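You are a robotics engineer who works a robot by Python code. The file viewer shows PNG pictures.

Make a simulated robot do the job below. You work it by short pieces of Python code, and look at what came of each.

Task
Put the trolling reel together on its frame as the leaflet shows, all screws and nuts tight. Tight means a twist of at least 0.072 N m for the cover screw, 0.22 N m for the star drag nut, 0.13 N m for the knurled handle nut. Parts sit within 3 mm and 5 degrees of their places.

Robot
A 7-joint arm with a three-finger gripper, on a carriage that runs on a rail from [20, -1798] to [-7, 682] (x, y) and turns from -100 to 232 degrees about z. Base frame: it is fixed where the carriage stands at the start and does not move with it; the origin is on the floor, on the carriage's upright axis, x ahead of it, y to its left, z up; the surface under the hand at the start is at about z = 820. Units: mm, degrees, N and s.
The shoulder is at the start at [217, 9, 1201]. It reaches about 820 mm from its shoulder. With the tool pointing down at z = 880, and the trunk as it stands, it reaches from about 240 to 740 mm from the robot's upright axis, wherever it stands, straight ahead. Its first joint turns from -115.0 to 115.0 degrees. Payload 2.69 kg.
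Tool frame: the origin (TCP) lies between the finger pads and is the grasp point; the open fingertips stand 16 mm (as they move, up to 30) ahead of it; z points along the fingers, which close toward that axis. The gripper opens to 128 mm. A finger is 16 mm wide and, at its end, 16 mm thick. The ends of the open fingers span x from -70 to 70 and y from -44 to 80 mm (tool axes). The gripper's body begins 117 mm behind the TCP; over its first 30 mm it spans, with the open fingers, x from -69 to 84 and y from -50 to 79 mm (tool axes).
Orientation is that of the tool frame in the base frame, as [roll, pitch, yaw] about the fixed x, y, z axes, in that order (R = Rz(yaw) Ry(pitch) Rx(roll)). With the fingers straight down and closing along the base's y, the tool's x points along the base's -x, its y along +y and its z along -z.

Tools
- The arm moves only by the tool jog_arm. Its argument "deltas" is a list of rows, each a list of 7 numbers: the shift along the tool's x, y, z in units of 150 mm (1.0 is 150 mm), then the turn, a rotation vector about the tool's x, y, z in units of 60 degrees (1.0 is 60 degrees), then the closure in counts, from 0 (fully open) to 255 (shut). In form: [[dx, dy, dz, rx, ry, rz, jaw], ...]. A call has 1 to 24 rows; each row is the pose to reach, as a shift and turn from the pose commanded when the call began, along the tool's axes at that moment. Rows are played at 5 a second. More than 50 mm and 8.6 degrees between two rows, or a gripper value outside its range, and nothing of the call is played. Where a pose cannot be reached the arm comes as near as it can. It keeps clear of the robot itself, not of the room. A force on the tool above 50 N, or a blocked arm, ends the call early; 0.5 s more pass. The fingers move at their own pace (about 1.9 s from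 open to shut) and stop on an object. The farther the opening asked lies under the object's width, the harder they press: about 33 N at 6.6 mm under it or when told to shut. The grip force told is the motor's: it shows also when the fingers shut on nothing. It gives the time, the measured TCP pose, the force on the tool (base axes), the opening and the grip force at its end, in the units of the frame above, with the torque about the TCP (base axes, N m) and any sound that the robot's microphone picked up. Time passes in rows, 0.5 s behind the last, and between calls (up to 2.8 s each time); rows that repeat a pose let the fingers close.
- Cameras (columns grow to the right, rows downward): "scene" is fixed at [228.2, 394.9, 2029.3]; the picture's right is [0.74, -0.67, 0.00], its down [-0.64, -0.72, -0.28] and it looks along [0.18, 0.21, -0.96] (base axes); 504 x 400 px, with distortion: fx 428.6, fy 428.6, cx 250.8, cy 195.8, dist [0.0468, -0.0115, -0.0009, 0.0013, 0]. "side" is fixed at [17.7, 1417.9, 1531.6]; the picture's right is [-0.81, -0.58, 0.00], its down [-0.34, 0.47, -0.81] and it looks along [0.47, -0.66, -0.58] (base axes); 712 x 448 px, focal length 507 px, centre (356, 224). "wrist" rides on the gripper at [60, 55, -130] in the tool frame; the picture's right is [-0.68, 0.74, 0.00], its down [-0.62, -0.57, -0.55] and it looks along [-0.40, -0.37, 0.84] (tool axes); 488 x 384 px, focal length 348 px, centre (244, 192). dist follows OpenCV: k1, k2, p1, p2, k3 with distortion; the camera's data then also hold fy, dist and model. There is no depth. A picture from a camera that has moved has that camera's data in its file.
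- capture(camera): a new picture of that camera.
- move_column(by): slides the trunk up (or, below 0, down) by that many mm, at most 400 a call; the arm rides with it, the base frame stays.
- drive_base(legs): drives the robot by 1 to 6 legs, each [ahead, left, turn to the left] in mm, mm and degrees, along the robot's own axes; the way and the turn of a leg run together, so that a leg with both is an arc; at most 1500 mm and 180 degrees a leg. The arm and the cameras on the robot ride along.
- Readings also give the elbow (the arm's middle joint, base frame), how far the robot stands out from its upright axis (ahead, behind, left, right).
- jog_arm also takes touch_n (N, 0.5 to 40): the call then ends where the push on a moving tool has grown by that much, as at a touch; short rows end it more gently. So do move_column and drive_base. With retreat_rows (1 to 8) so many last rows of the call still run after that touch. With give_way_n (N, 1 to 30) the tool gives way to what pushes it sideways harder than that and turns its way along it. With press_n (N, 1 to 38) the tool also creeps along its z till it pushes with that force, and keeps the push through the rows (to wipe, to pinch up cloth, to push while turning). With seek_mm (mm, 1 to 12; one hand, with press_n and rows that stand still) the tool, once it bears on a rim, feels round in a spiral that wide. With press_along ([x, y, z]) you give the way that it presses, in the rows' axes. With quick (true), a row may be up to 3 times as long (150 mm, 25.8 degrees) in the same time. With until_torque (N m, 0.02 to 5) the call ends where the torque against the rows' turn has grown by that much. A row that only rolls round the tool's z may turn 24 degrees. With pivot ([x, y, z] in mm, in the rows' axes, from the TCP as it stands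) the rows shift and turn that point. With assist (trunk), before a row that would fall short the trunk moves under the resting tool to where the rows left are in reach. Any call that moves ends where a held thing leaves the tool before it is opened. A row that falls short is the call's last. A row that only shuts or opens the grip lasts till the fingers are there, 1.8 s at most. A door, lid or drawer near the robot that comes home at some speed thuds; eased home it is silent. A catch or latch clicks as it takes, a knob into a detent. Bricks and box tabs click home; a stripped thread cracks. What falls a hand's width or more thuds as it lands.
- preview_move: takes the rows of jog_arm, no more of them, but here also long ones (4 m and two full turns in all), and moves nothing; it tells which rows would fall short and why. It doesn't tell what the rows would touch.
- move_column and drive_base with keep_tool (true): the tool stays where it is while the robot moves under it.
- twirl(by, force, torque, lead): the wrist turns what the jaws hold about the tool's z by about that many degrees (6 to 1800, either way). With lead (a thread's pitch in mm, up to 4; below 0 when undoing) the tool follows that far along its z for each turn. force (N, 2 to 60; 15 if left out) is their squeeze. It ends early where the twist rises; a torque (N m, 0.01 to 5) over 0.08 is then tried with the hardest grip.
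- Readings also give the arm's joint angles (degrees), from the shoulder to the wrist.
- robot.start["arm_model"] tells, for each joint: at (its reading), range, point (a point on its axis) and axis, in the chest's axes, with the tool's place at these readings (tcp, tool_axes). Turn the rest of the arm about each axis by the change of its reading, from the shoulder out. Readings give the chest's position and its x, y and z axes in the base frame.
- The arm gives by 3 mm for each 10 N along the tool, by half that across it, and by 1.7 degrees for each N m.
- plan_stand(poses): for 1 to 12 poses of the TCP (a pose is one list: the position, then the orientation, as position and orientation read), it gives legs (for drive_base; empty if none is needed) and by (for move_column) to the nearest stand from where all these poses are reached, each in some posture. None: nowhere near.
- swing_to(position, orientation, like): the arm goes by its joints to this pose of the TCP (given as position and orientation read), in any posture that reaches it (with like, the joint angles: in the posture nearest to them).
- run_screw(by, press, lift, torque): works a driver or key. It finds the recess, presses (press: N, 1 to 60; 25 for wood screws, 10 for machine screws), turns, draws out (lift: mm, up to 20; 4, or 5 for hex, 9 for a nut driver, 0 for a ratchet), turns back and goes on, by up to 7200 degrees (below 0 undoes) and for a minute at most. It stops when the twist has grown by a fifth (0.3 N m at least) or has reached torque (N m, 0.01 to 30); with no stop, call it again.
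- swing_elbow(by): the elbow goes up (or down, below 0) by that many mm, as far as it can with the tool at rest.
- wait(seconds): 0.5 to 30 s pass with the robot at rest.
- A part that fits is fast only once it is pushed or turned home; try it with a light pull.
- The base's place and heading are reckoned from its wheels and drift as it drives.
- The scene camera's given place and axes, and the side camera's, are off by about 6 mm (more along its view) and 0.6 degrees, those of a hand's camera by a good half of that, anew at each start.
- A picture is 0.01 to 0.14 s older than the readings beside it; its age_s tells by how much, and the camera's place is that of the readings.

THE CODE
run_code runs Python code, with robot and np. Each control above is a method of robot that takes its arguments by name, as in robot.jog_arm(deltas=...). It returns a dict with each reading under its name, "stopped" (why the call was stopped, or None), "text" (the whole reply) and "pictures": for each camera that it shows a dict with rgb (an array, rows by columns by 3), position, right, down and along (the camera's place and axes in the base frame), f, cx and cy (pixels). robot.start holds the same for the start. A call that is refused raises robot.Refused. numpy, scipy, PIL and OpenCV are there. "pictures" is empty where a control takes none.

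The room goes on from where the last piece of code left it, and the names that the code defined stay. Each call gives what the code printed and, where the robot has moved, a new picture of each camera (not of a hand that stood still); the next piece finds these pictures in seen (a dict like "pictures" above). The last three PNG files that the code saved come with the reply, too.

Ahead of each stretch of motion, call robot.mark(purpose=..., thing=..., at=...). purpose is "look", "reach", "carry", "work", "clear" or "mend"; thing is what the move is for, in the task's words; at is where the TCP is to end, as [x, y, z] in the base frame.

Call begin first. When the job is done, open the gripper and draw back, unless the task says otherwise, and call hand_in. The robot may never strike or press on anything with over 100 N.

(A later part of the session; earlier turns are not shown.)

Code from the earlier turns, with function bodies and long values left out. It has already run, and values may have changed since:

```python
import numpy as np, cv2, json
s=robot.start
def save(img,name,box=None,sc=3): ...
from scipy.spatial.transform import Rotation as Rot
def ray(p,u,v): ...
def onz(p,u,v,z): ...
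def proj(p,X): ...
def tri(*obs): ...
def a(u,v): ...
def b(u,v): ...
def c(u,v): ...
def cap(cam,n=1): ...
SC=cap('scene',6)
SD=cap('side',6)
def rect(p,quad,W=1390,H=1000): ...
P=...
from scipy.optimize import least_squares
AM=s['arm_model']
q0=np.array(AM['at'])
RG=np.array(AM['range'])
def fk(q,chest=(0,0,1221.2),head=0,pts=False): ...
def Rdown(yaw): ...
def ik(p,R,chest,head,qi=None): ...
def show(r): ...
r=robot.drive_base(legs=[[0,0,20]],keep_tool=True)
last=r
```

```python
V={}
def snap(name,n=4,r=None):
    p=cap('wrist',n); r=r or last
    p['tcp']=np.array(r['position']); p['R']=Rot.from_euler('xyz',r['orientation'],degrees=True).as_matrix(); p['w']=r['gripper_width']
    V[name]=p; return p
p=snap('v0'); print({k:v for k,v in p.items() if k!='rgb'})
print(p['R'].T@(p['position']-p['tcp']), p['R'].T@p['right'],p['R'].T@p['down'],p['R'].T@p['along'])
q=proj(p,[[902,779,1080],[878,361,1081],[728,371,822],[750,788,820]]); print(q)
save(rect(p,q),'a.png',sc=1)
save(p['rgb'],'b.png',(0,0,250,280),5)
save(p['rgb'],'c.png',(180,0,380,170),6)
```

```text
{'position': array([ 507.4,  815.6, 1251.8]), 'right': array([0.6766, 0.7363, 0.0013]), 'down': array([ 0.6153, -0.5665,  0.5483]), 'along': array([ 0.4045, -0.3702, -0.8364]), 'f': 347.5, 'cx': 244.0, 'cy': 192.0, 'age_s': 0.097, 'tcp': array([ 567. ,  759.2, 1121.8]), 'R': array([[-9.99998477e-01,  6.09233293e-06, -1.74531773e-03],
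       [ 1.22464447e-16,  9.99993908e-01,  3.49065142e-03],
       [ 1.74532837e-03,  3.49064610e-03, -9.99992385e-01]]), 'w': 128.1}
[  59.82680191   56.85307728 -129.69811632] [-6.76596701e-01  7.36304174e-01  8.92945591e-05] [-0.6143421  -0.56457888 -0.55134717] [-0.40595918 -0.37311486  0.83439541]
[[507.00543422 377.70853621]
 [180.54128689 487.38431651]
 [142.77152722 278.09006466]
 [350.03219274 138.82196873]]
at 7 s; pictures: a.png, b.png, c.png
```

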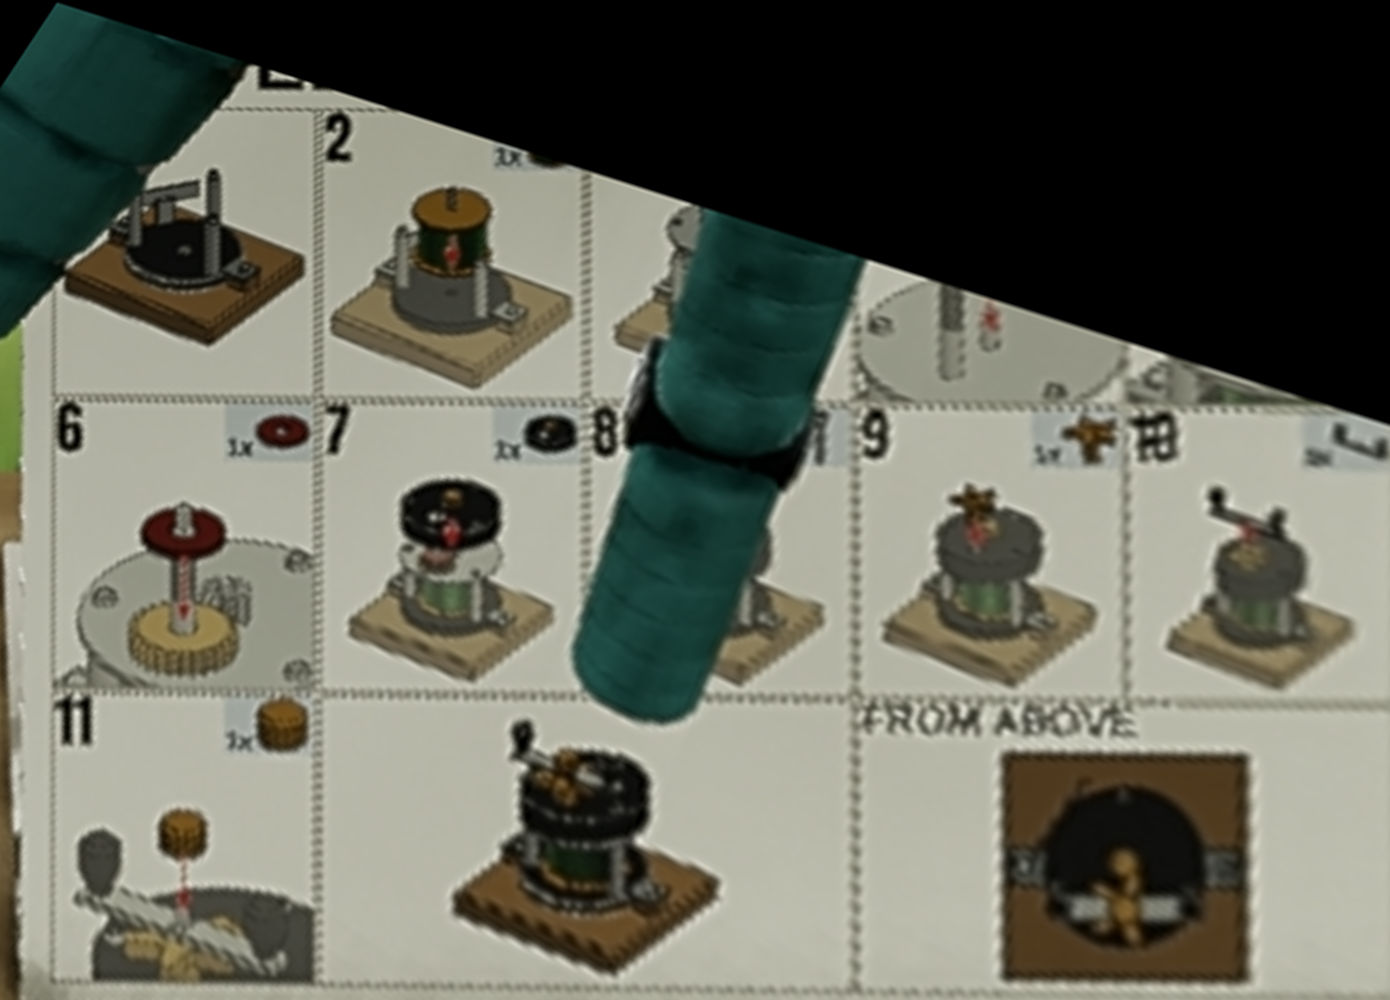

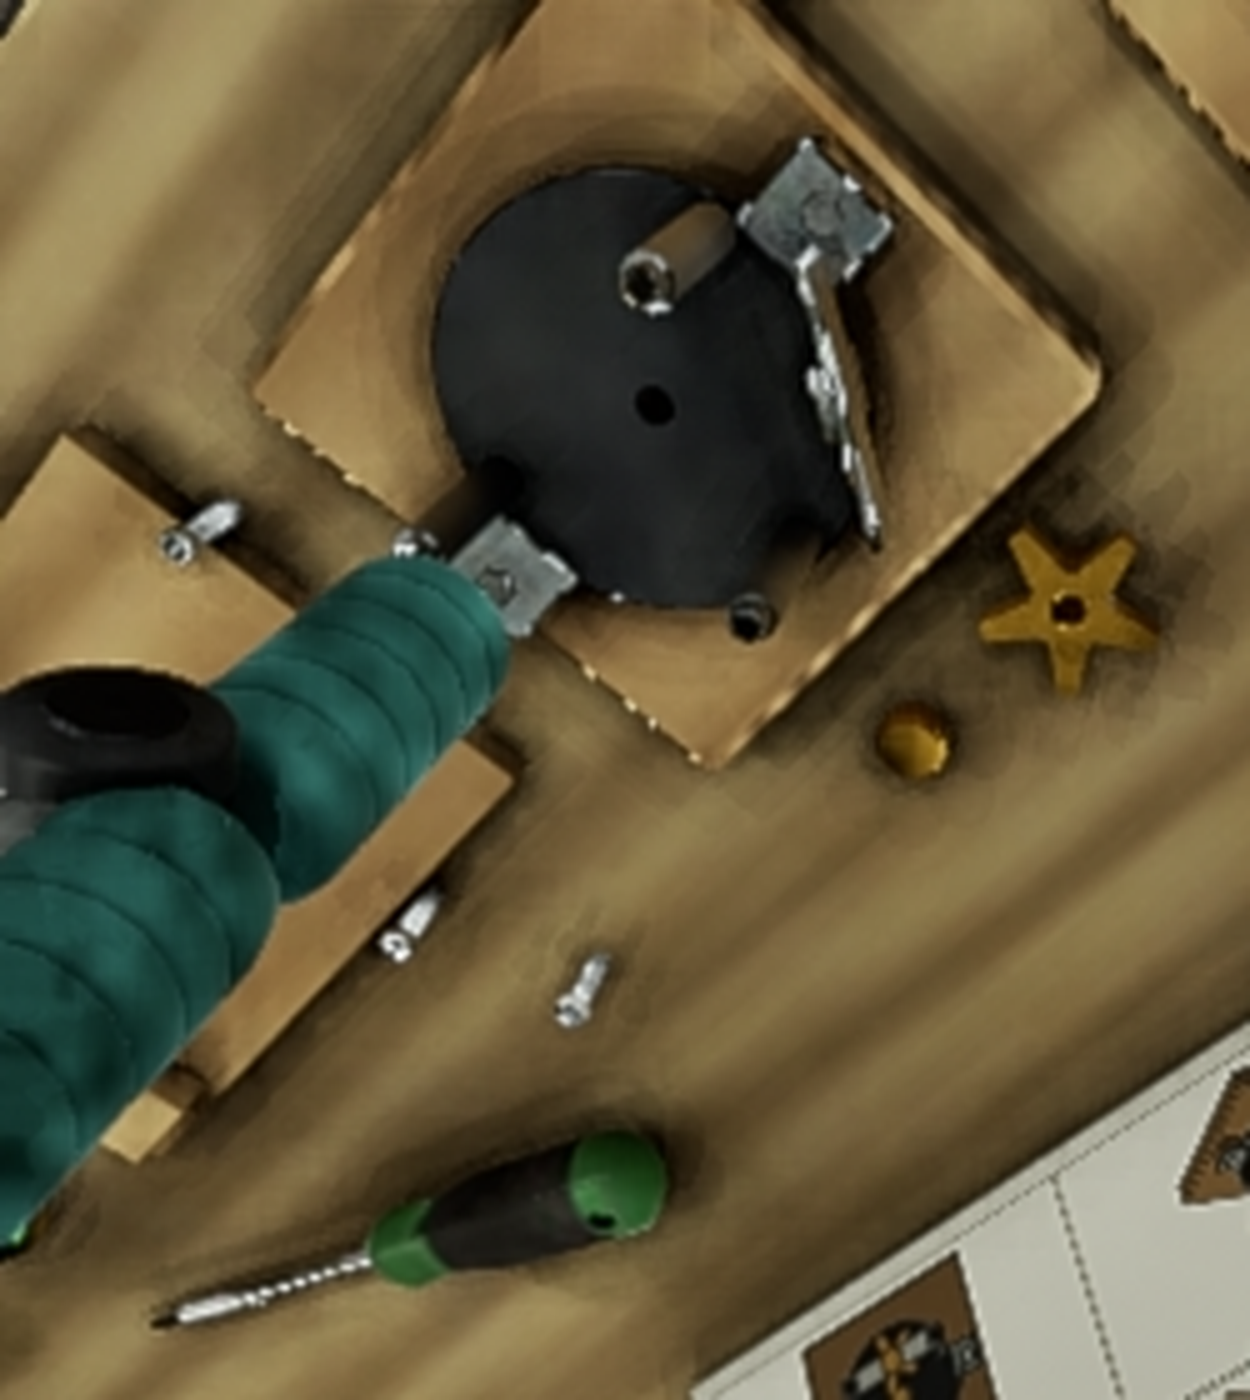

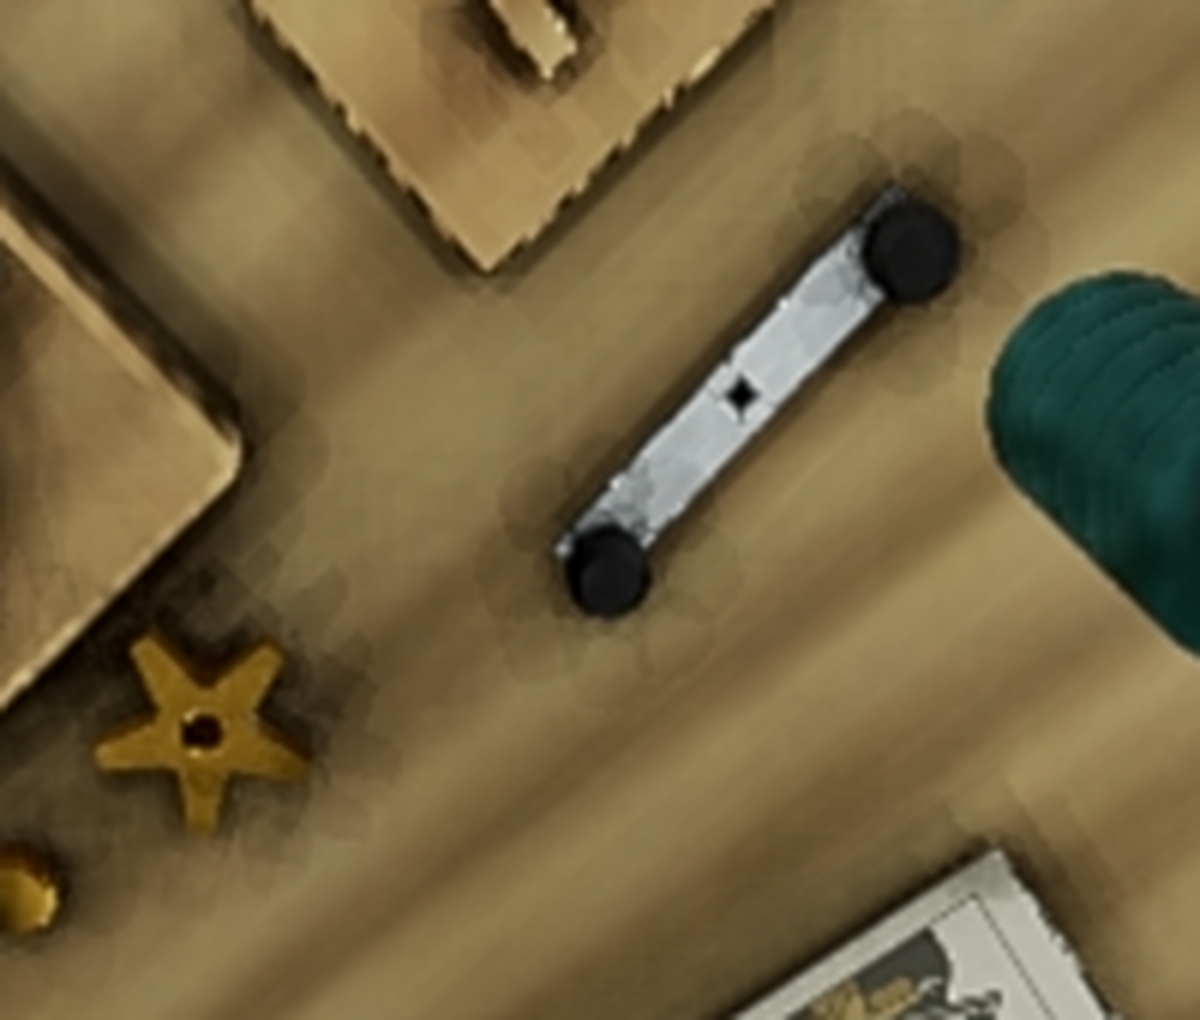

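```python
def Rof(r): return Rot.from_euler('xyz',r['orientation'],degrees=True).as_matrix()
CMD={}
def sync(r=None):
    r=r or last
    CMD['p']=np.array(r['position'],float); CMD['R']=Rof(r)
JAW=[0]
def mkrows(wps,step=40,astep=8,p0=None,R0=None,ease=True):
    """wps: list of (p,R,jaw); smooth rows through the waypoints"""
    p0=CMD['p'] if p0 is None else p0; R0=CMD['R'] if R0 is None else R0
    Ps=[p0]+[np.array(w[0],float) for w in wps]; Rs=[R0]+[w[1] for w in wps]; Js=[JAW[0]]+[w[2] for w in wps]
    L=[max(np.linalg.norm(Ps[i+1]-Ps[i])/step,np.degrees(Rot.from_matrix(Rs[i].T@Rs[i+1]).magnitude())/astep,1e-6) for i in range(len(wps))]
    cum=np.r_[0,np.cumsum(L)]; T=cum[-1]
    n=max(1,int(np.ceil(T)))
    if ease and T>2:
        n=int(np.ceil(T+1)); w=np.ones(n); w[0]=w[-1]=0.5; ts=np.cumsum(w)/w.sum()*T
    else: ts=np.arange(1,n+1)/n*T
    rows=[]
    for t in ts:
        i=min(max(np.searchsorted(cum,t-1e-9)-1,0),len(wps)-1); f=min(1,(t-cum[i])/L[i])
        p=Ps[i]+f*(Ps[i+1]-Ps[i]); R=Rs[i]@Rot.from_rotvec(f*Rot.from_matrix(Rs[i].T@Rs[i+1]).as_rotvec()).as_matrix()
        j=Js[i]+f*(Js[i+1]-Js[i])
        rows.append([*(R0.T@(p-p0)/150),*(np.degrees(Rot.from_matrix(R0.T@R).as_rotvec())/60),float(np.clip(j,0,255))])
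    return [[float(x) for x in r] for r in rows]
def go(*wps,step=40,astep=8,hold=0,**kw):
    global last
    wps=[(w[0],(Rdown(w[1]) if np.isscalar(w[1]) else w[1]),(JAW[0] if len(w)<3 else w[2])) for w in wps]
    rows=mkrows(wps,step,astep); rows+= [rows[-1]]*hold
    assert len(rows)<=24,len(rows)
    r=robot.jog_arm(deltas=rows,**kw); last=r; JAW[0]=wps[-1][2]
    if r['stopped']: sync(r)
    else: CMD['p']=np.array(wps[-1][0],float); CMD['R']=wps[-1][1]
    show(r); return r
def rel(p):
    return (p['R'].T@(p['position']-p['tcp'])).round(2), (p['R'].T@p['right']).round(4),(p['R'].T@p['along']).round(4)
print(seen['wrist']['position'],V['v0']['position'])
last=robot.move_column(by=-96); show(last); sync()
p=snap('v1'); print(rel(p))
go(([500,662,1000],150))
print(last['pictures']['wrist']['position'])
p=snap('v2'); print(p['position'],rel(p))
save(V['v1']['rgb'],'a.png',sc=3); save(V['v2']['rgb'],'b.png',sc=3)
```

```text
[ 507.4  815.6 1251.8] [ 507.4  815.6 1251.8]
{'stopped': None, 'time_s': 9.1, 'position': [566.0, 758.8, 1027.4], 'orientation': [179.8, -0.1, 180.0], 'wrist_force': [0.5, -0.6, -0.4], 'torque': [0.0, 0.0, 0.02], 'gripper_width': 128.1, 'grasp_force': 0.0, 'joint angles': [12.4, 1.3, 21.8, 94.8, -20.8, 74.6, -14.7]}
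(array([  58.93,   55.75, -128.9 ]), array([-0.6767,  0.7362,  0.0021]), array([-0.4053, -0.3747,  0.8339]))
{'stopped': None, 'time_s': 10.7, 'position': [501.3, 664.4, 998.9], 'orientation': [-179.8, 0.2, 150.0], 'wrist_force': [0.5, 0.0, -0.6], 'torque': [-0.01, 0.0, -0.03], 'gripper_width': 128.1, 'grasp_force': 0.1, 'joint angles': [16.0, 12.4, 12.3, 117.1, -16.2, 59.1, 5.9]}
    ["joints allow a turn about the tool's z of: [180.0, -190.0]"]
Traceback (most recent call last):
  File "code7", line 40, in <module>
    print(last['pictures']['wrist']['position'])
          ~~~~~~~~~~~~~~~~^^^^^^^^^
KeyError: 'wrist'
at 11 s; pictures: scene, wrist, side
```

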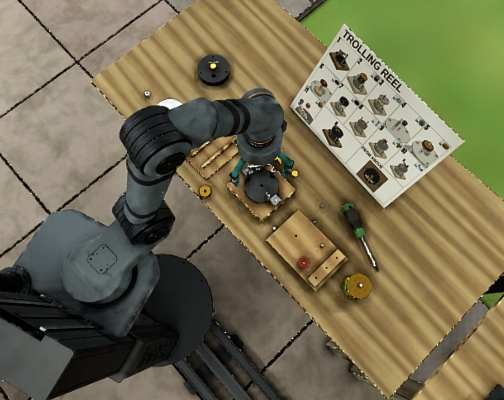

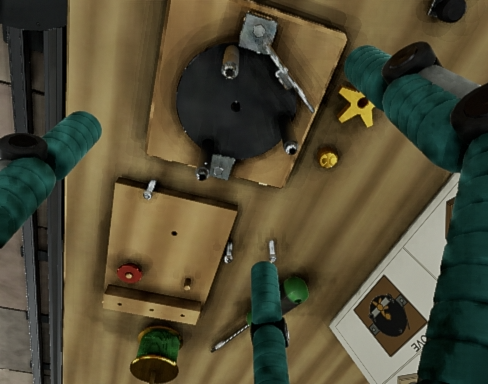

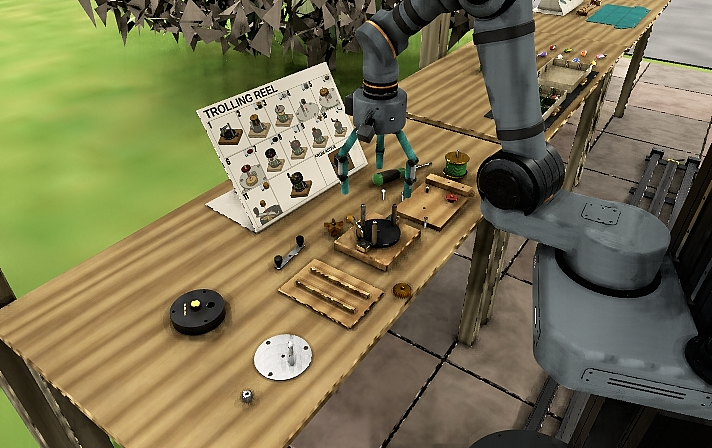

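```python
p=snap('v2'); print(p['position'],rel(p)); print(last['text'])
for i in range(3):
    q=robot.capture(camera='wrist')['pictures']['wrist']; print(q['position'],q['right'],q['along'])
def chest(r): 
    ax=r['chest axes']; return r['chest position'], np.degrees(np.arctan2(ax[0][1],ax[0][0]))
pp,RR=fk(last['joint angles'],*chest(last)); print(pp,Rot.from_matrix(RR).as_euler('xyz',degrees=True))
save(V['v1']['rgb'],'a.png',sc=3); save(V['v2']['rgb'],'b.png',sc=3); save(V['v2']['rgb'],'c.png',(140,0,390,210),6)
```

```text
[ 477.5  742.4 1128.4] (array([  59.16,   55.2 , -129.9 ]), array([-6.783e-01,  7.347e-01,  6.000e-04]), array([-0.4028, -0.3725,  0.8361]))
time_s: 10.7
position: [501.3, 664.4, 998.9]
orientation: [-179.8, 0.2, 150.0]
wrist_force: [0.5, 0.0, -0.6]
torque: [-0.01, 0.0, -0.03]
gripper_width: 128.1
grasp_force: 0.1
joint angles: [16.0, 12.4, 12.3, 117.1, -16.2, 59.1, 5.9]
elbow: [301.5, 695.0, 1398.3]
joints allow a turn about the tool's z of: [180.0, -190.0]
trunk travel left (down, up): [-742.0, 248.0]
robot x, y, heading: [-9.8, 679.8, 20.0]
stands out: [545.0, 1002.0, 252.0, 2577.0]
chest position: [-7.3, 679.1, 1127.1]
chest axes: [[0.9403, 0.3404, -0.0001], [-0.3404, 0.9403, -0.0001], [0.0001, 0.0002, 1.0]]
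[ 477.5  742.4 1128.4] [ 9.548e-01  2.971e-01 -8.000e-04] [ 0.1636 -0.528  -0.8334]
[ 477.5  742.4 1128.4] [ 9.548e-01  2.971e-01 -8.000e-04] [ 0.1636 -0.528  -0.8334]
[ 477.5  742.4 1128.4] [ 9.548e-01  2.971e-01 -8.000e-04] [ 0.1636 -0.528  -0.8334]
[500.35603353 664.77752539 999.37383886] [-1.79748482e+02  1.44524089e-01  1.49997424e+02]
at 11 s; pictures: a.png, b.png, c.png
```

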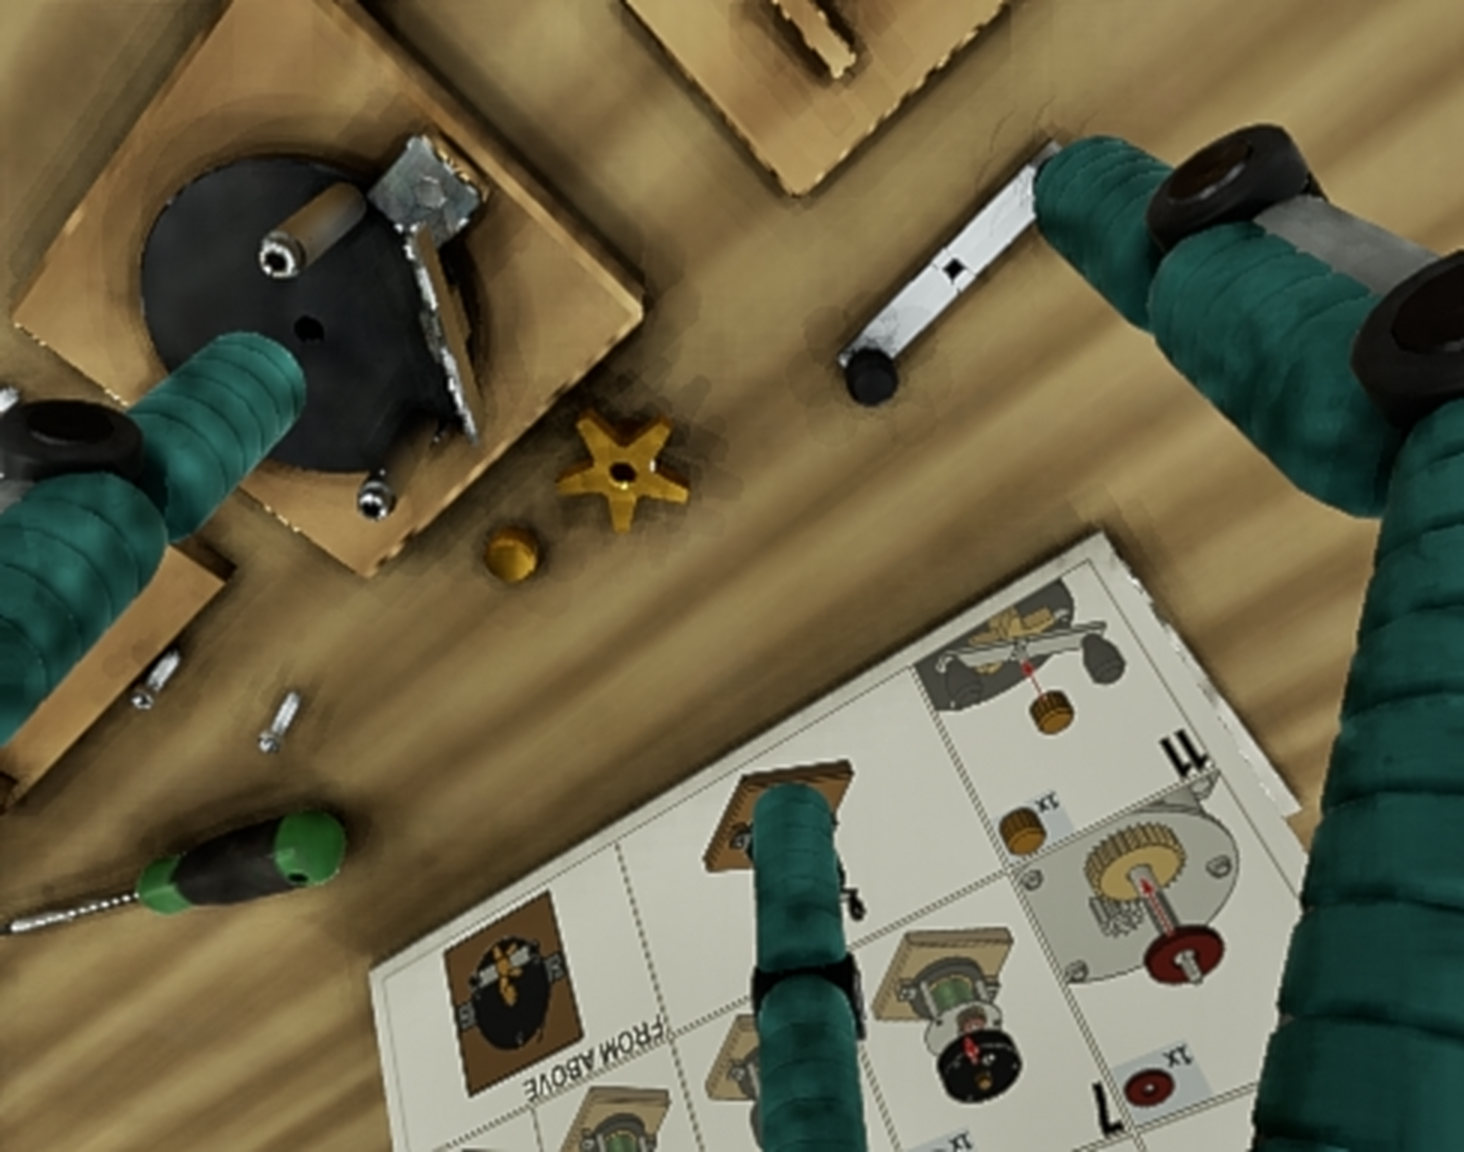

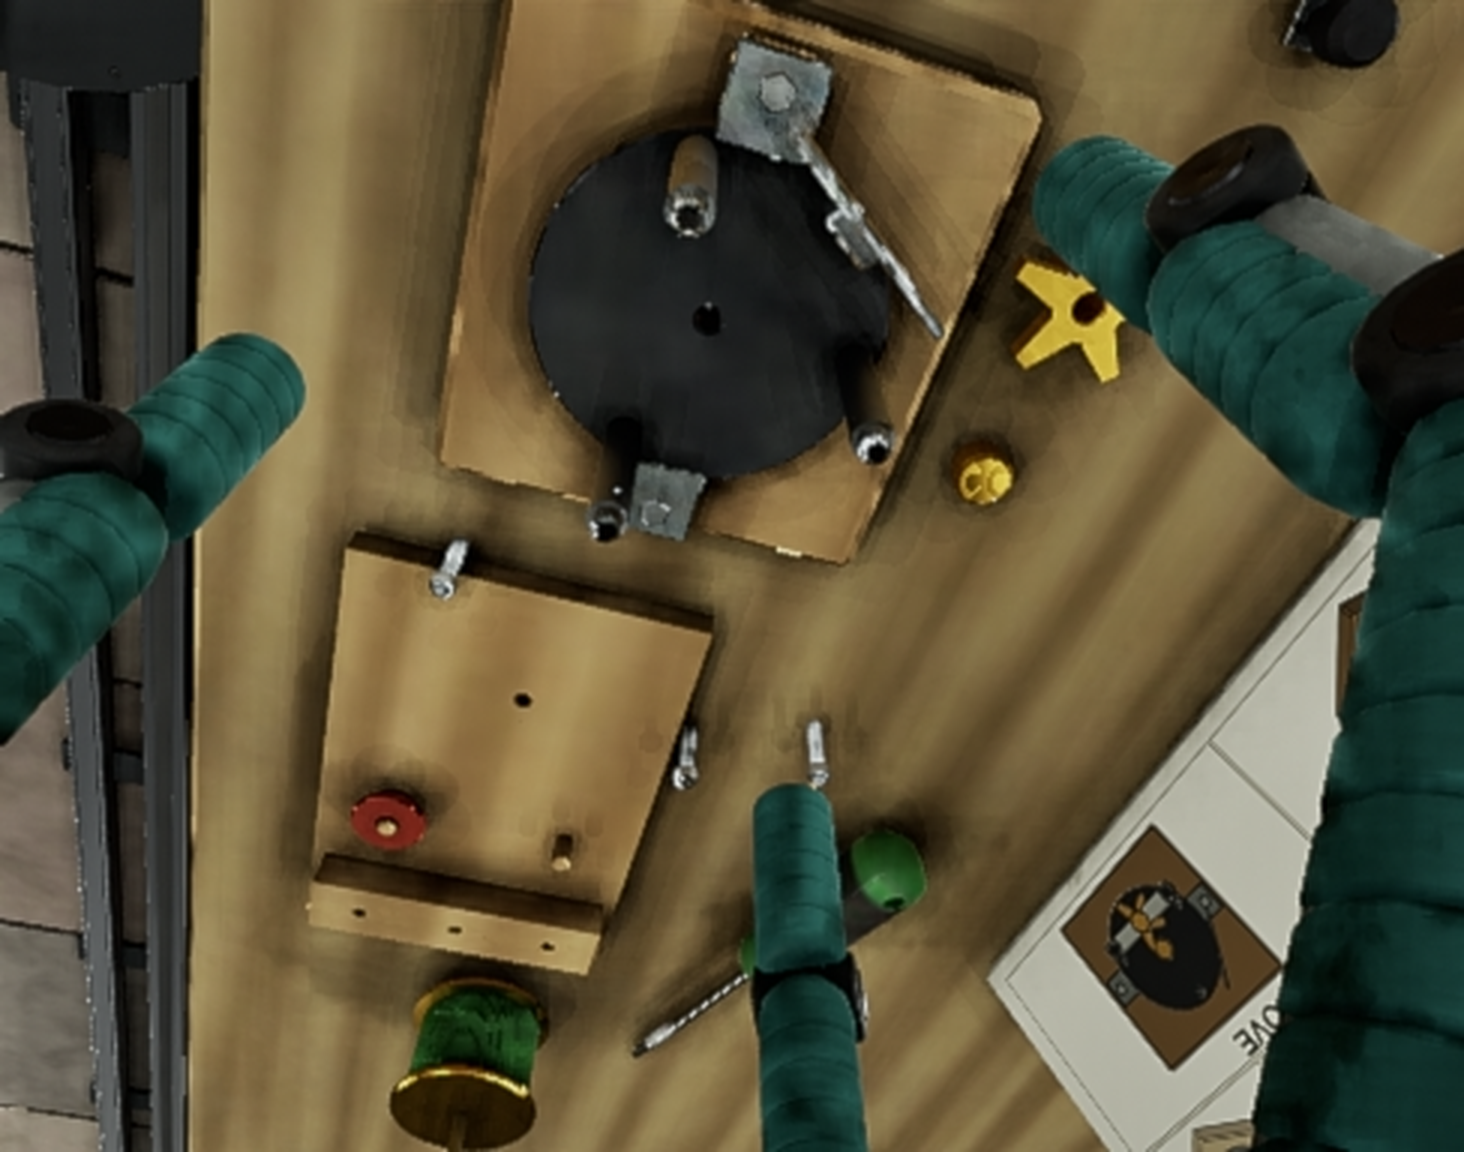

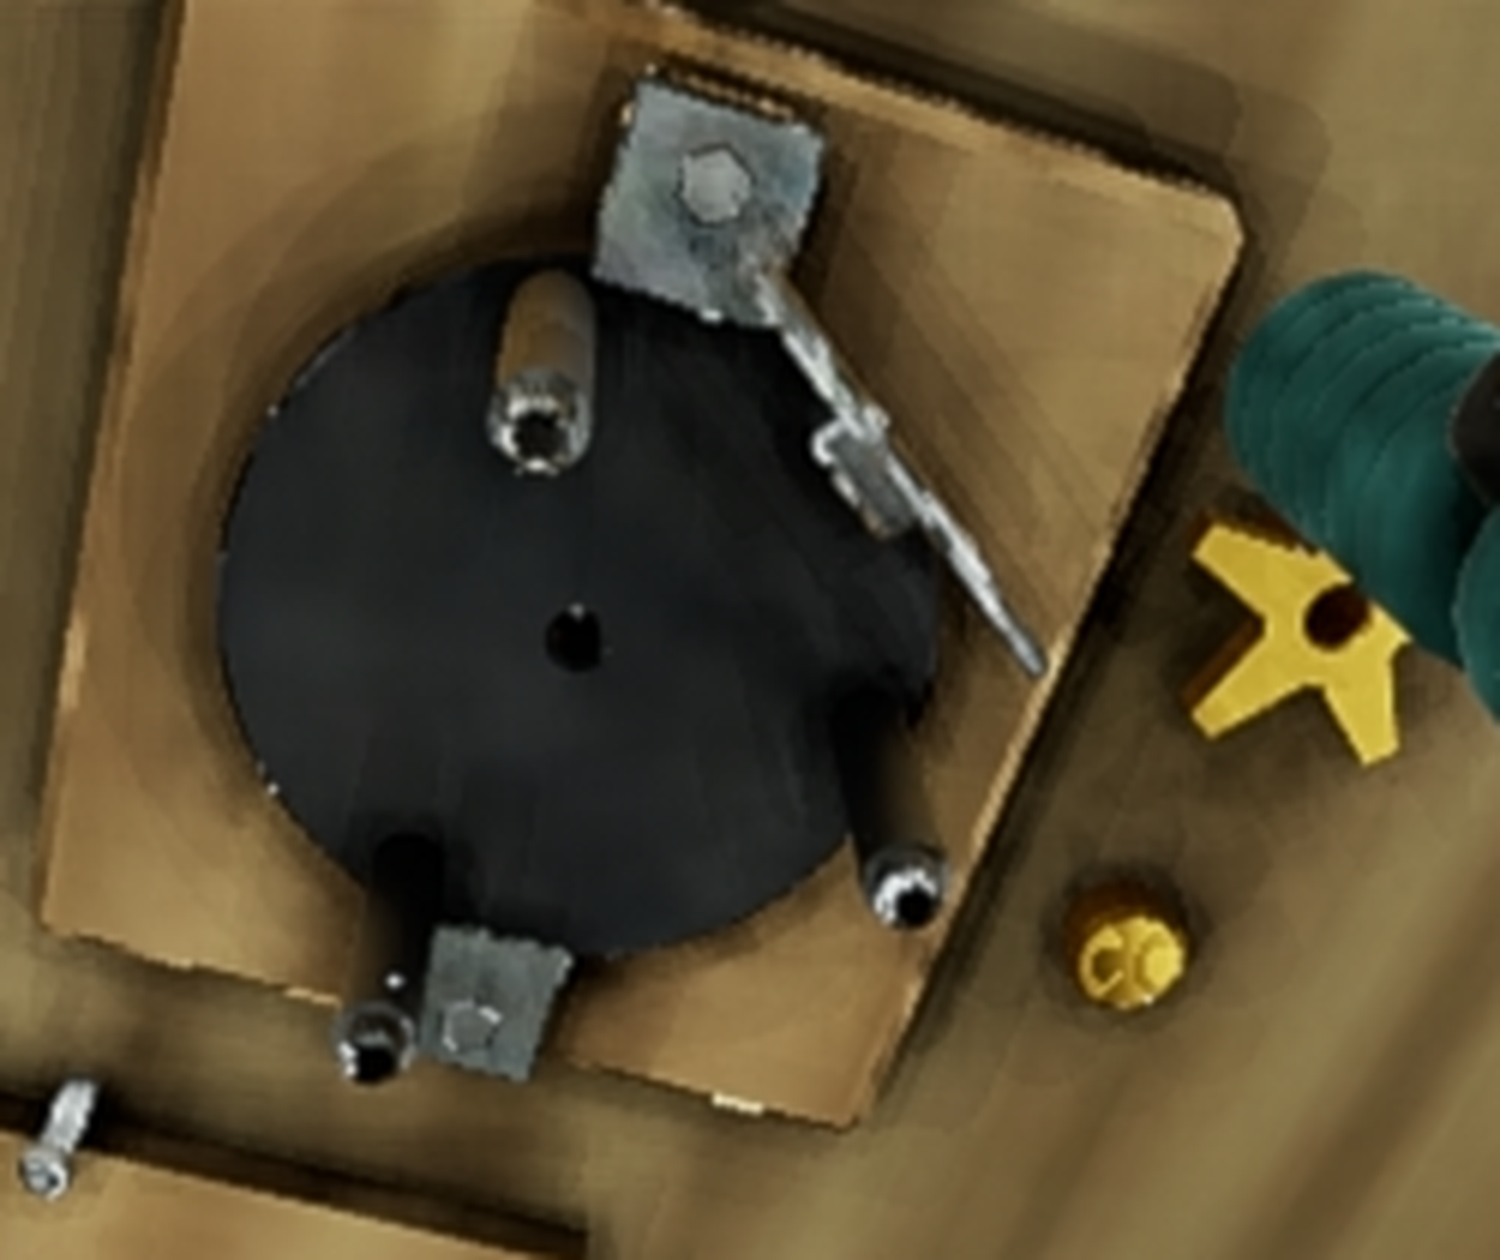

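```python
def camR(p):
    M=np.stack([p['right'],p['down'],p['along']],1); U,_,Vt=np.linalg.svd(M); return U@Vt
MR=Rdown(180).T@camR(s['pictures']['wrist']); MT=np.array([60,55,-130.])
def tcp_cam(p):
    R=camR(p)@MR.T; return np.array(p['position'])-R@MT,R
def eul(R): return Rot.from_matrix(R).as_euler('xyz',degrees=True).round(2)
def snap(name,n=4):
    p=cap('wrist',n); r=last
    p['tcp']=np.array(r['position']); p['R']=Rof(r); p['w']=r['gripper_width']; p['q']=r['joint angles']; p['chest']=chest(r)
    p['T'],p['TR']=tcp_cam(p); V[name]=p
    pp,RR=fk(p['q'],*p['chest'])
    print(name,'cam-tcp',p['T'].round(2),eul(p['TR']),'| fk',pp.round(2),eul(RR),'| cmd',CMD['p'].round(2),eul(CMD['R']))
    return p
for k in ('v0','v1'): V[k]['T'],V[k]['TR']=tcp_cam(V[k]); print(k,V[k]['T'],eul(V[k]['TR']))
p=snap('v2')
CMD['p']=p['T'].copy(); CMD['R']=p['TR'].copy()
go(([500,470,975],118))
p=snap('v3'); save(p['rgb'],'a.png',sc=3)
```

```text
v0 [ 567.61914818  760.741675   1121.84147442] [ 1.7997e+02  7.0000e-02 -1.7994e+02]
v1 [ 567.41980355  758.97437995 1026.70860215] [-1.7992e+02  3.0000e-02 -1.7994e+02]
v2 cam-tcp [501.98 663.98 998.88] [-179.74    0.21  149.93] | fk [500.36 664.78 999.37] [-1.7975e+02  1.4000e-01  1.5000e+02] | cmd [ 500.  662. 1000.] [180.   0. 150.]
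{'stopped': None, 'time_s': 12.4, 'position': [499.6, 469.3, 974.9], 'orientation': [-179.9, -0.3, 118.1], 'wrist_force': [0.1, 0.3, 0.2], 'torque': [-0.06, -0.02, 0.01], 'gripper_width': 128.1, 'grasp_force': 0.0, 'joint angles': [31.9, 21.8, 25.2, 103.3, -16.1, 60.6, 11.6]}
    ["joints allow a turn about the tool's z of: [170.0, -200.0]"]
v3 cam-tcp [499.32 468.08 973.47] [-179.96   -0.25  118.26] | fk [499.42 469.21 974.38] [-179.99   -0.34  118.18] | cmd [500. 470. 975.] [-180.    0.  118.]
at 12 s; pictures: scene, wrist, side, a.png
```

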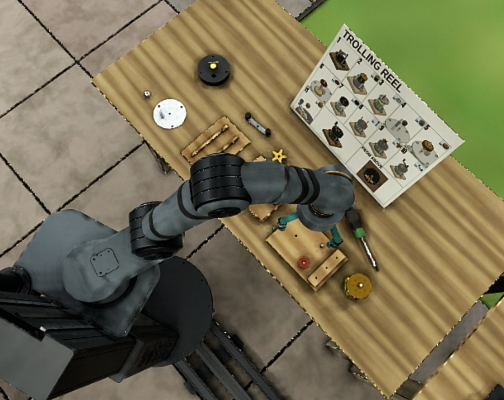

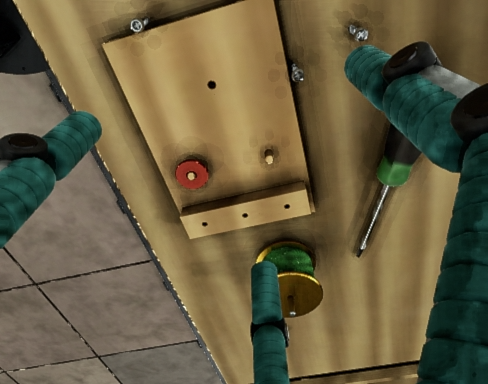

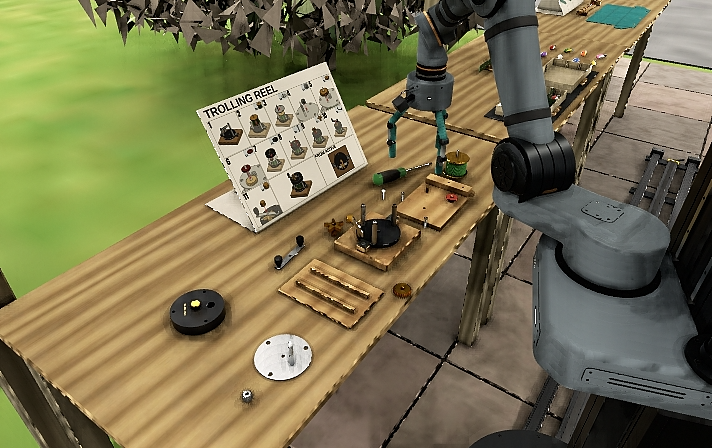

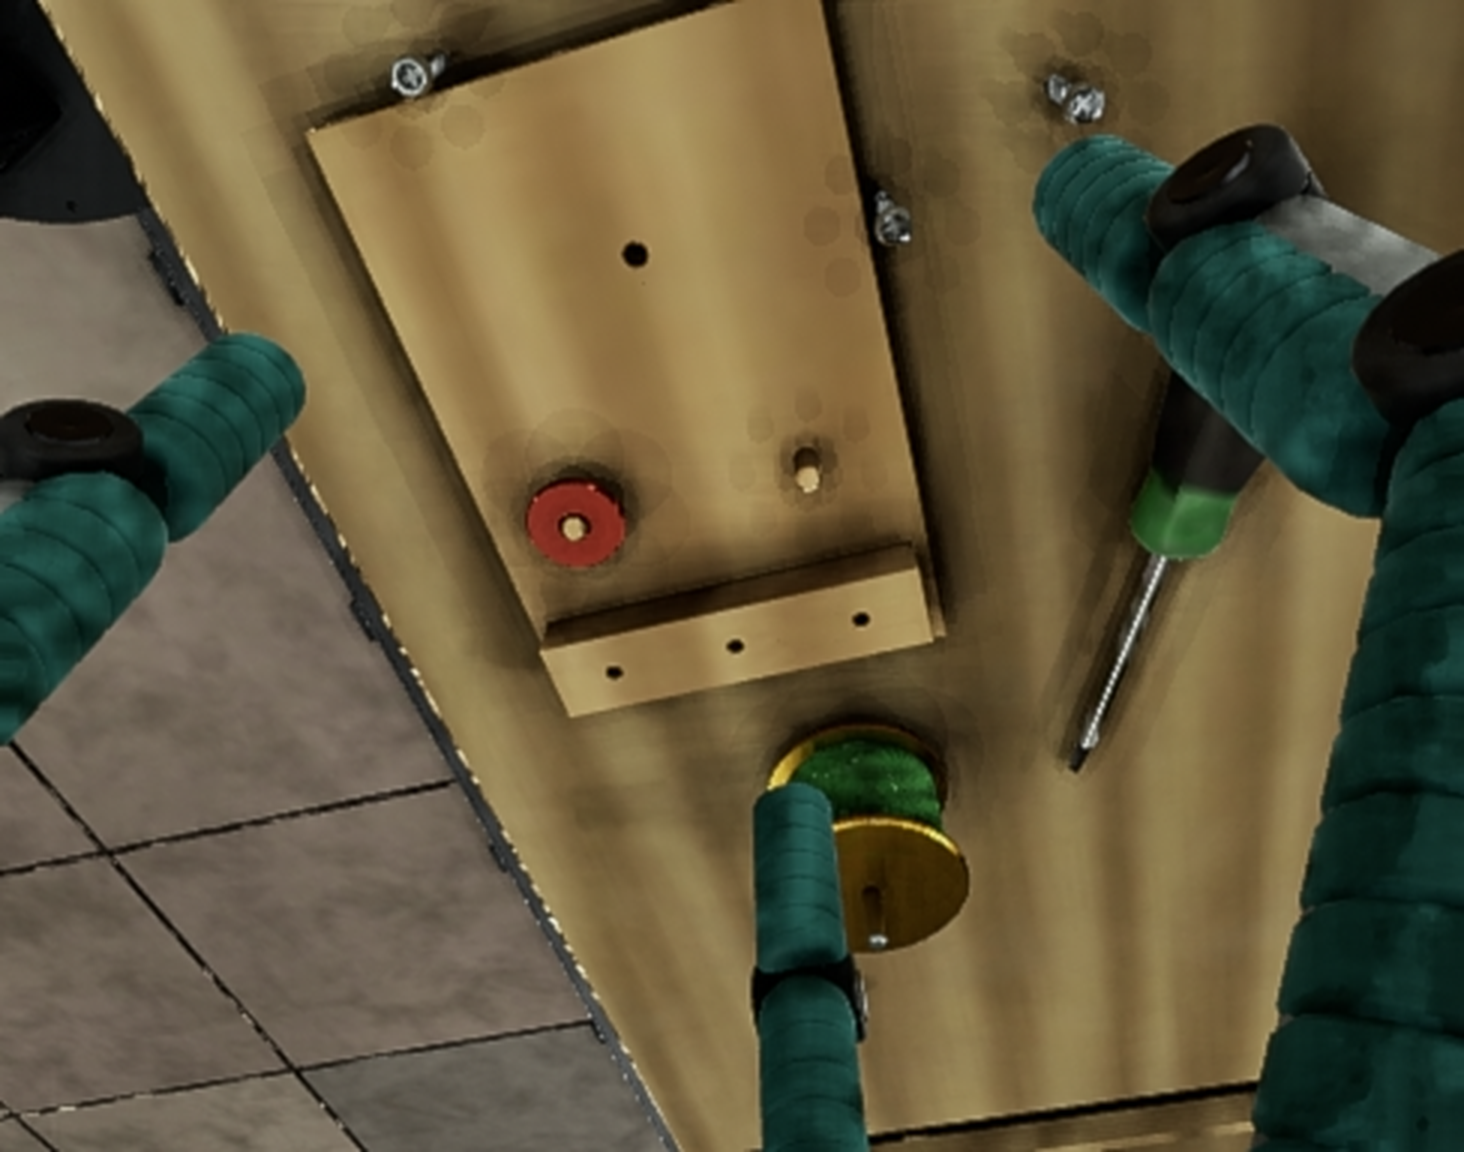

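```python
from scipy import ndimage as ndi
OBS={}
def add(v,sc,d,o=(0,0)):
    for k,(u,w) in d.items(): OBS[(v,k)]=[o[0]+u/sc,o[1]+w/sc,0.7]
add('v0',5,{'fhole':(655,405),'p3':(647,282),'p1':(750,620),'star':(1069,609),'sA':(177,546),'sC':(395,945),'sB':(569,1009),'tip':(155,1325),'cl+':(828,212),'cl-':(495,588),'hang':(602,1219),'bk1':(64,437),'bk2':(512,778),'ba2':(707,770),'ba1':(252,398)})
add('v0',6,{'hh':(741,394),'LBL':(998,850)},(180,0))
add('v1',3,{'fhole':(309,329),'p3':(277,260),'p1':(373,501),'star':(622,472),'sC':(141,700),'sB':(268,743),'hh':(954,268),'cl+':(429,191),'hang':(298,878),'ba2':(370,577),'ba1':(13,322),'bk2':(226,578),'LBR':(370,972),'LBL':(1100,530)})
add('v2',3,{'fhole':(707,319),'p3':(688,216),'p1':(875,451),'p2':(605,529),'star':(1088,308),'sA':(442,586),'sC':(683,777),'sB':(819,775),'cl+':(777,92),'cl-':(656,513),'hang':(895,904),'bhole':(523,700),'wpeg':(387,828),'peg':(561,862),'h1':(359,912),'h2':(455,930),'h3':(547,946),'tip':(635,1054),'bk1':(346,547),'bk2':(711,632),'ba1':(441,463),'ba2':(846,564),'LBR':(988,980),'spb':(456,1112)})
add('v3',3,{'sA':(410,77),'sB':(1085,104),'sC':(896,228),'bhole':(636,254),'wpeg':(573,529),'peg':(808,481),'h1':(614,672),'h2':(735,646),'h3':(861,619),'tip':(1075,769),'bk1':(306,133),'spb':(872,891)})
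def dark(v,u,w,rad):
    g=V[v]['rgb'].mean(2); Z=8
    for it in range(3):
        xs=np.arange(-rad*Z,rad*Z+1)/Z; X,Y=np.meshgrid(xs,xs)
        I=ndi.map_coordinates(g,[w+Y-.5,u+X-.5],order=3,mode='nearest'); rr=np.hypot(X,Y)
        bg=np.median(I[(rr>rad*.8)&(rr<=rad)]); lo=I[rr<rad*.6].min()
        m=(I<(bg+lo)/2)&(rr<=rad); lab,n=ndi.label(m)
        if n==0: return u,w
        k=np.argmax(ndi.sum(m&(rr<rad*.6),lab,range(1,n+1)))+1; m=lab==k
        u+=X[m].mean(); w+=Y[m].mean()
    return u,w
for (v,k),o in OBS.items():
    rad={'fhole':7,'bhole':7,'h1':5,'h2':5,'h3':5,'hh':5,'star':7}.get(k)
    if rad:
        u,w=dark(v,o[0],o[1],rad); print(v,k,round(u-o[0],2),round(w-o[1],2)); OBS[(v,k)]=[u,w,0.3]
def fuse(p):
    Ps=[p['tcp'],p['T']];Rs=[p['R'],p['TR']]
    if 'q' in p: a_,b_=fk(p['q'],*p['chest']); Ps.append(a_);Rs.append(b_)
    return np.mean(Ps,0),Rot.from_matrix(np.array(Rs)).mean().as_matrix()
CAL=np.zeros(6); DP={}; PT={}
def mk(T,R,cal=None):
    cal=CAL if cal is None else cal
    C=R@MR@Rot.from_rotvec(np.radians(cal[3:6])).as_matrix()
    return {'position':T+R@(MT+cal[:3]),'right':C[:,0],'down':C[:,1],'along':C[:,2],'f':347.5,'cx':244.,'cy':192.}
def pose(v,d=None):
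    if 'F' not in V[v]: V[v]['F']=fuse(V[v])
    T,R=V[v]['F']; d=DP.get(v,np.zeros(6)) if d is None else d
    return T+d[:3],Rot.from_rotvec(np.radians(d[3:])).as_matrix()@R
def cam(v):
    c_=mk(*pose(v)); c_['rgb']=V[v]['rgb']; return c_
EXTRA=[]
def ba(verbose=True):
    global CAL
    from collections import Counter
    cnt=Counter(k for v,k in OBS); names=[k for k in cnt if cnt[k]>1]; vs=sorted({v for v,k in OBS if k in names})
    X0=[PT[k] if k in PT else tri(*[(cam(v),o[0],o[1]) for (v,kk),o in OBS.items() if kk==k])[0] for k in names]
    x0=np.r_[CAL,np.concatenate([DP.get(v,np.zeros(6)) for v in vs]),np.ravel(X0)]
    idx={v:[(names.index(k),o,k) for (vv,k),o in OBS.items() if vv==v and k in names] for v in vs}
    def f(x,rep=False):
        cal=x[:6];D=x[6:6+6*len(vs)].reshape(-1,6);X=x[6+6*len(vs):].reshape(-1,3)
        res=[cal/np.array([2.5,2.5,2.5,.35,.35,.35]),(D/np.array([.4,.4,.4,.06,.06,.06])).ravel()]
        for v,d in zip(vs,D):
            I=[i for i,o,k in idx[v]];O=np.array([o for i,o,k in idx[v]])
            e=np.atleast_2d(proj(mk(*pose(v,d),cal),X[I]))-O[:,:2]; res.append((e/O[:,2:]).ravel())
            if rep: print(v,d.round(2),'rms',np.sqrt((e**2).mean()).round(2),[(k,ee.round(1).tolist()) for (i,o,k),ee in zip(idx[v],e) if np.abs(ee).max()>2*o[2]])
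        for g in EXTRA: res.append(g(cal))
        return np.concatenate(res)
    r=least_squares(f,x0,loss='soft_l1',f_scale=2)
    x=r.x; CAL=x[:6].copy(); cov=np.linalg.inv(r.jac.T@r.jac); sd=np.sqrt(np.diag(cov))
    for i,v in enumerate(vs): DP[v]=x[6+6*i:12+6*i].copy()
    for i,k in enumerate(names): PT[k]=x[6+6*len(vs)+3*i:][:3].copy()
    print('CAL',CAL.round(2),'sd',sd[:6].round(2))
    if verbose:
        f(x,True)
        for i,k in enumerate(names): print(k,PT[k].round(1),sd[6+6*len(vs)+3*i:][:3].round(1))
ba()
```

```text
v0 fhole 0.03 0.18
v0 star -0.05 0.32
v0 hh 0.07 0.2
v1 fhole 0.03 0.27
v1 star 0.33 0.18
v1 hh 0.0 0.32
v2 fhole 0.21 0.68
v2 star 0.55 -0.42
v2 bhole -0.07 0.16
v2 h1 0.19 0.35
v2 h2 0.06 0.06
v2 h3 0.13 0.36
v3 bhole -0.21 0.32
v3 h1 0.14 0.19
v3 h2 0.18 0.15
v3 h3 0.04 0.21
CAL [-0.48  2.78  0.07 -0.15 -0.33  0.3 ] sd [1.46 1.65 2.5  0.21 0.2  0.23]
v0 [-0.25 -0.22  0.    0.    0.03  0.03] rms 0.41 []
v1 [ 0.15  0.43  0.01  0.01 -0.02 -0.  ] rms 0.33 []
v2 [ 0.01 -0.26  0.08 -0.03  0.01 -0.04] rms 0.39 [('spb', [1.5, -0.2])]
v3 [ 0.08  0.08 -0.09 -0.   -0.01 -0.  ] rms 0.24 []
fhole [500.8 645.3 848.8] [1.2 2.  3.8]
p3 [486.3 685.9 904.6] [1.2 1.9 4.1]
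p1 [543.3 646.2 903.2] [1.4 2.5 4.2]
star [600.6 679.4 847.7] [1.7 2.  3.5]
sA [442.8 534.  848. ] [1.3 1.2 3. ]
sC [541.8 473.3 848. ] [1.7 1.8 3.2]
sB [588.1 489.7 848.1] [1.8 1.8 3.1]
tip [573.1 260.6 826.1] [2.6 5.4 5.4]
cl+ [500.7 707.  853.7] [1.2 1.7 4.6]
cl- [501.4 589.4 862.4] [ 1.4  6.1 10.3]
hang [639.5 436.6 853. ] [2.8 5.6 5.4]
bk1 [407.7 528.1 831.7] [1.2 1.2 3.1]
bk2 [535.8 524.7 824.4] [1.7 5.  6.6]
ba2 [571.1 569.9 830.2] [2.  3.9 6. ]
ba1 [434.8 572.4 837. ] [1.6 4.1 6.5]
hh [629.8 799.6 823.5] [2.9 1.9 7.7]
LBL [753.4 780.1 812.7] [ 6.7  2.6 10.4]
LBR [717.5 368.3 825.3] [ 6.3 10.8  8.6]
bhole [476.8 479.2 831.9] [1.5 1.4 3. ]
wpeg [438.1 413.  846.7] [1.8 2.1 3.6]
peg [506.7 408.9 842.7] [1.8 2.3 3.8]
h1 [433.6 361.6 848.8] [1.8 2.  3.3]
h2 [472.8 361.7 848.6] [1.9 2.1 3.4]
h3 [511.9 361.6 848.2] [2.  2.3 3.5]
spb [494.5 270.5 873.5] [2.4 5.3 4.8]
at 12 s; pictures: none, as the robot has not moved
```

```python
def resync(v,orient=True):
    T,R=pose(v); CMD['p']=T.copy()
    if orient: CMD['R']=R.copy()
_snap=snap
def snap(name,n=4):
    p=_snap(name,n); p['F']=fuse(p); print('   fused',p['F'][0].round(2),eul(p['F'][1]),'w',p['w']); return p
robot.mark(purpose='reach',thing='spool',at=[495,270,903])
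go(([495,270,938],90,170))
p=snap('v4'); save(p['rgb'],'a.png',sc=3)
save(cap('side',3)['rgb'],'b.png',(400,60,520,200),8)
```

```text
{'stopped': None, 'time_s': 14.2, 'position': [494.8, 269.7, 937.2], 'orientation': [-179.8, -0.6, 90.3], 'wrist_force': [-0.5, -0.1, 0.0], 'torque': [-0.04, -0.05, 0.01], 'gripper_width': 42.9, 'grasp_force': 0.0, 'joint angles': [49.8, 19.0, 50.5, 64.0, -21.7, 77.9, 18.6]}
    ["joints allow a turn about the tool's z of: [170.0, -200.0]"]
v4 cam-tcp [494.56 270.54 937.63] [-179.81   -0.54   90.39] | fk [494.11 269.2  938.01] [-179.92   -0.53   90.35] | cmd [495. 270. 938.] [180.   0.  90.]
   fused [494.49 269.81 937.61] [-179.84   -0.56   90.35] w 42.9
at 14 s; pictures: scene, wrist, side, a.png, b.png
```

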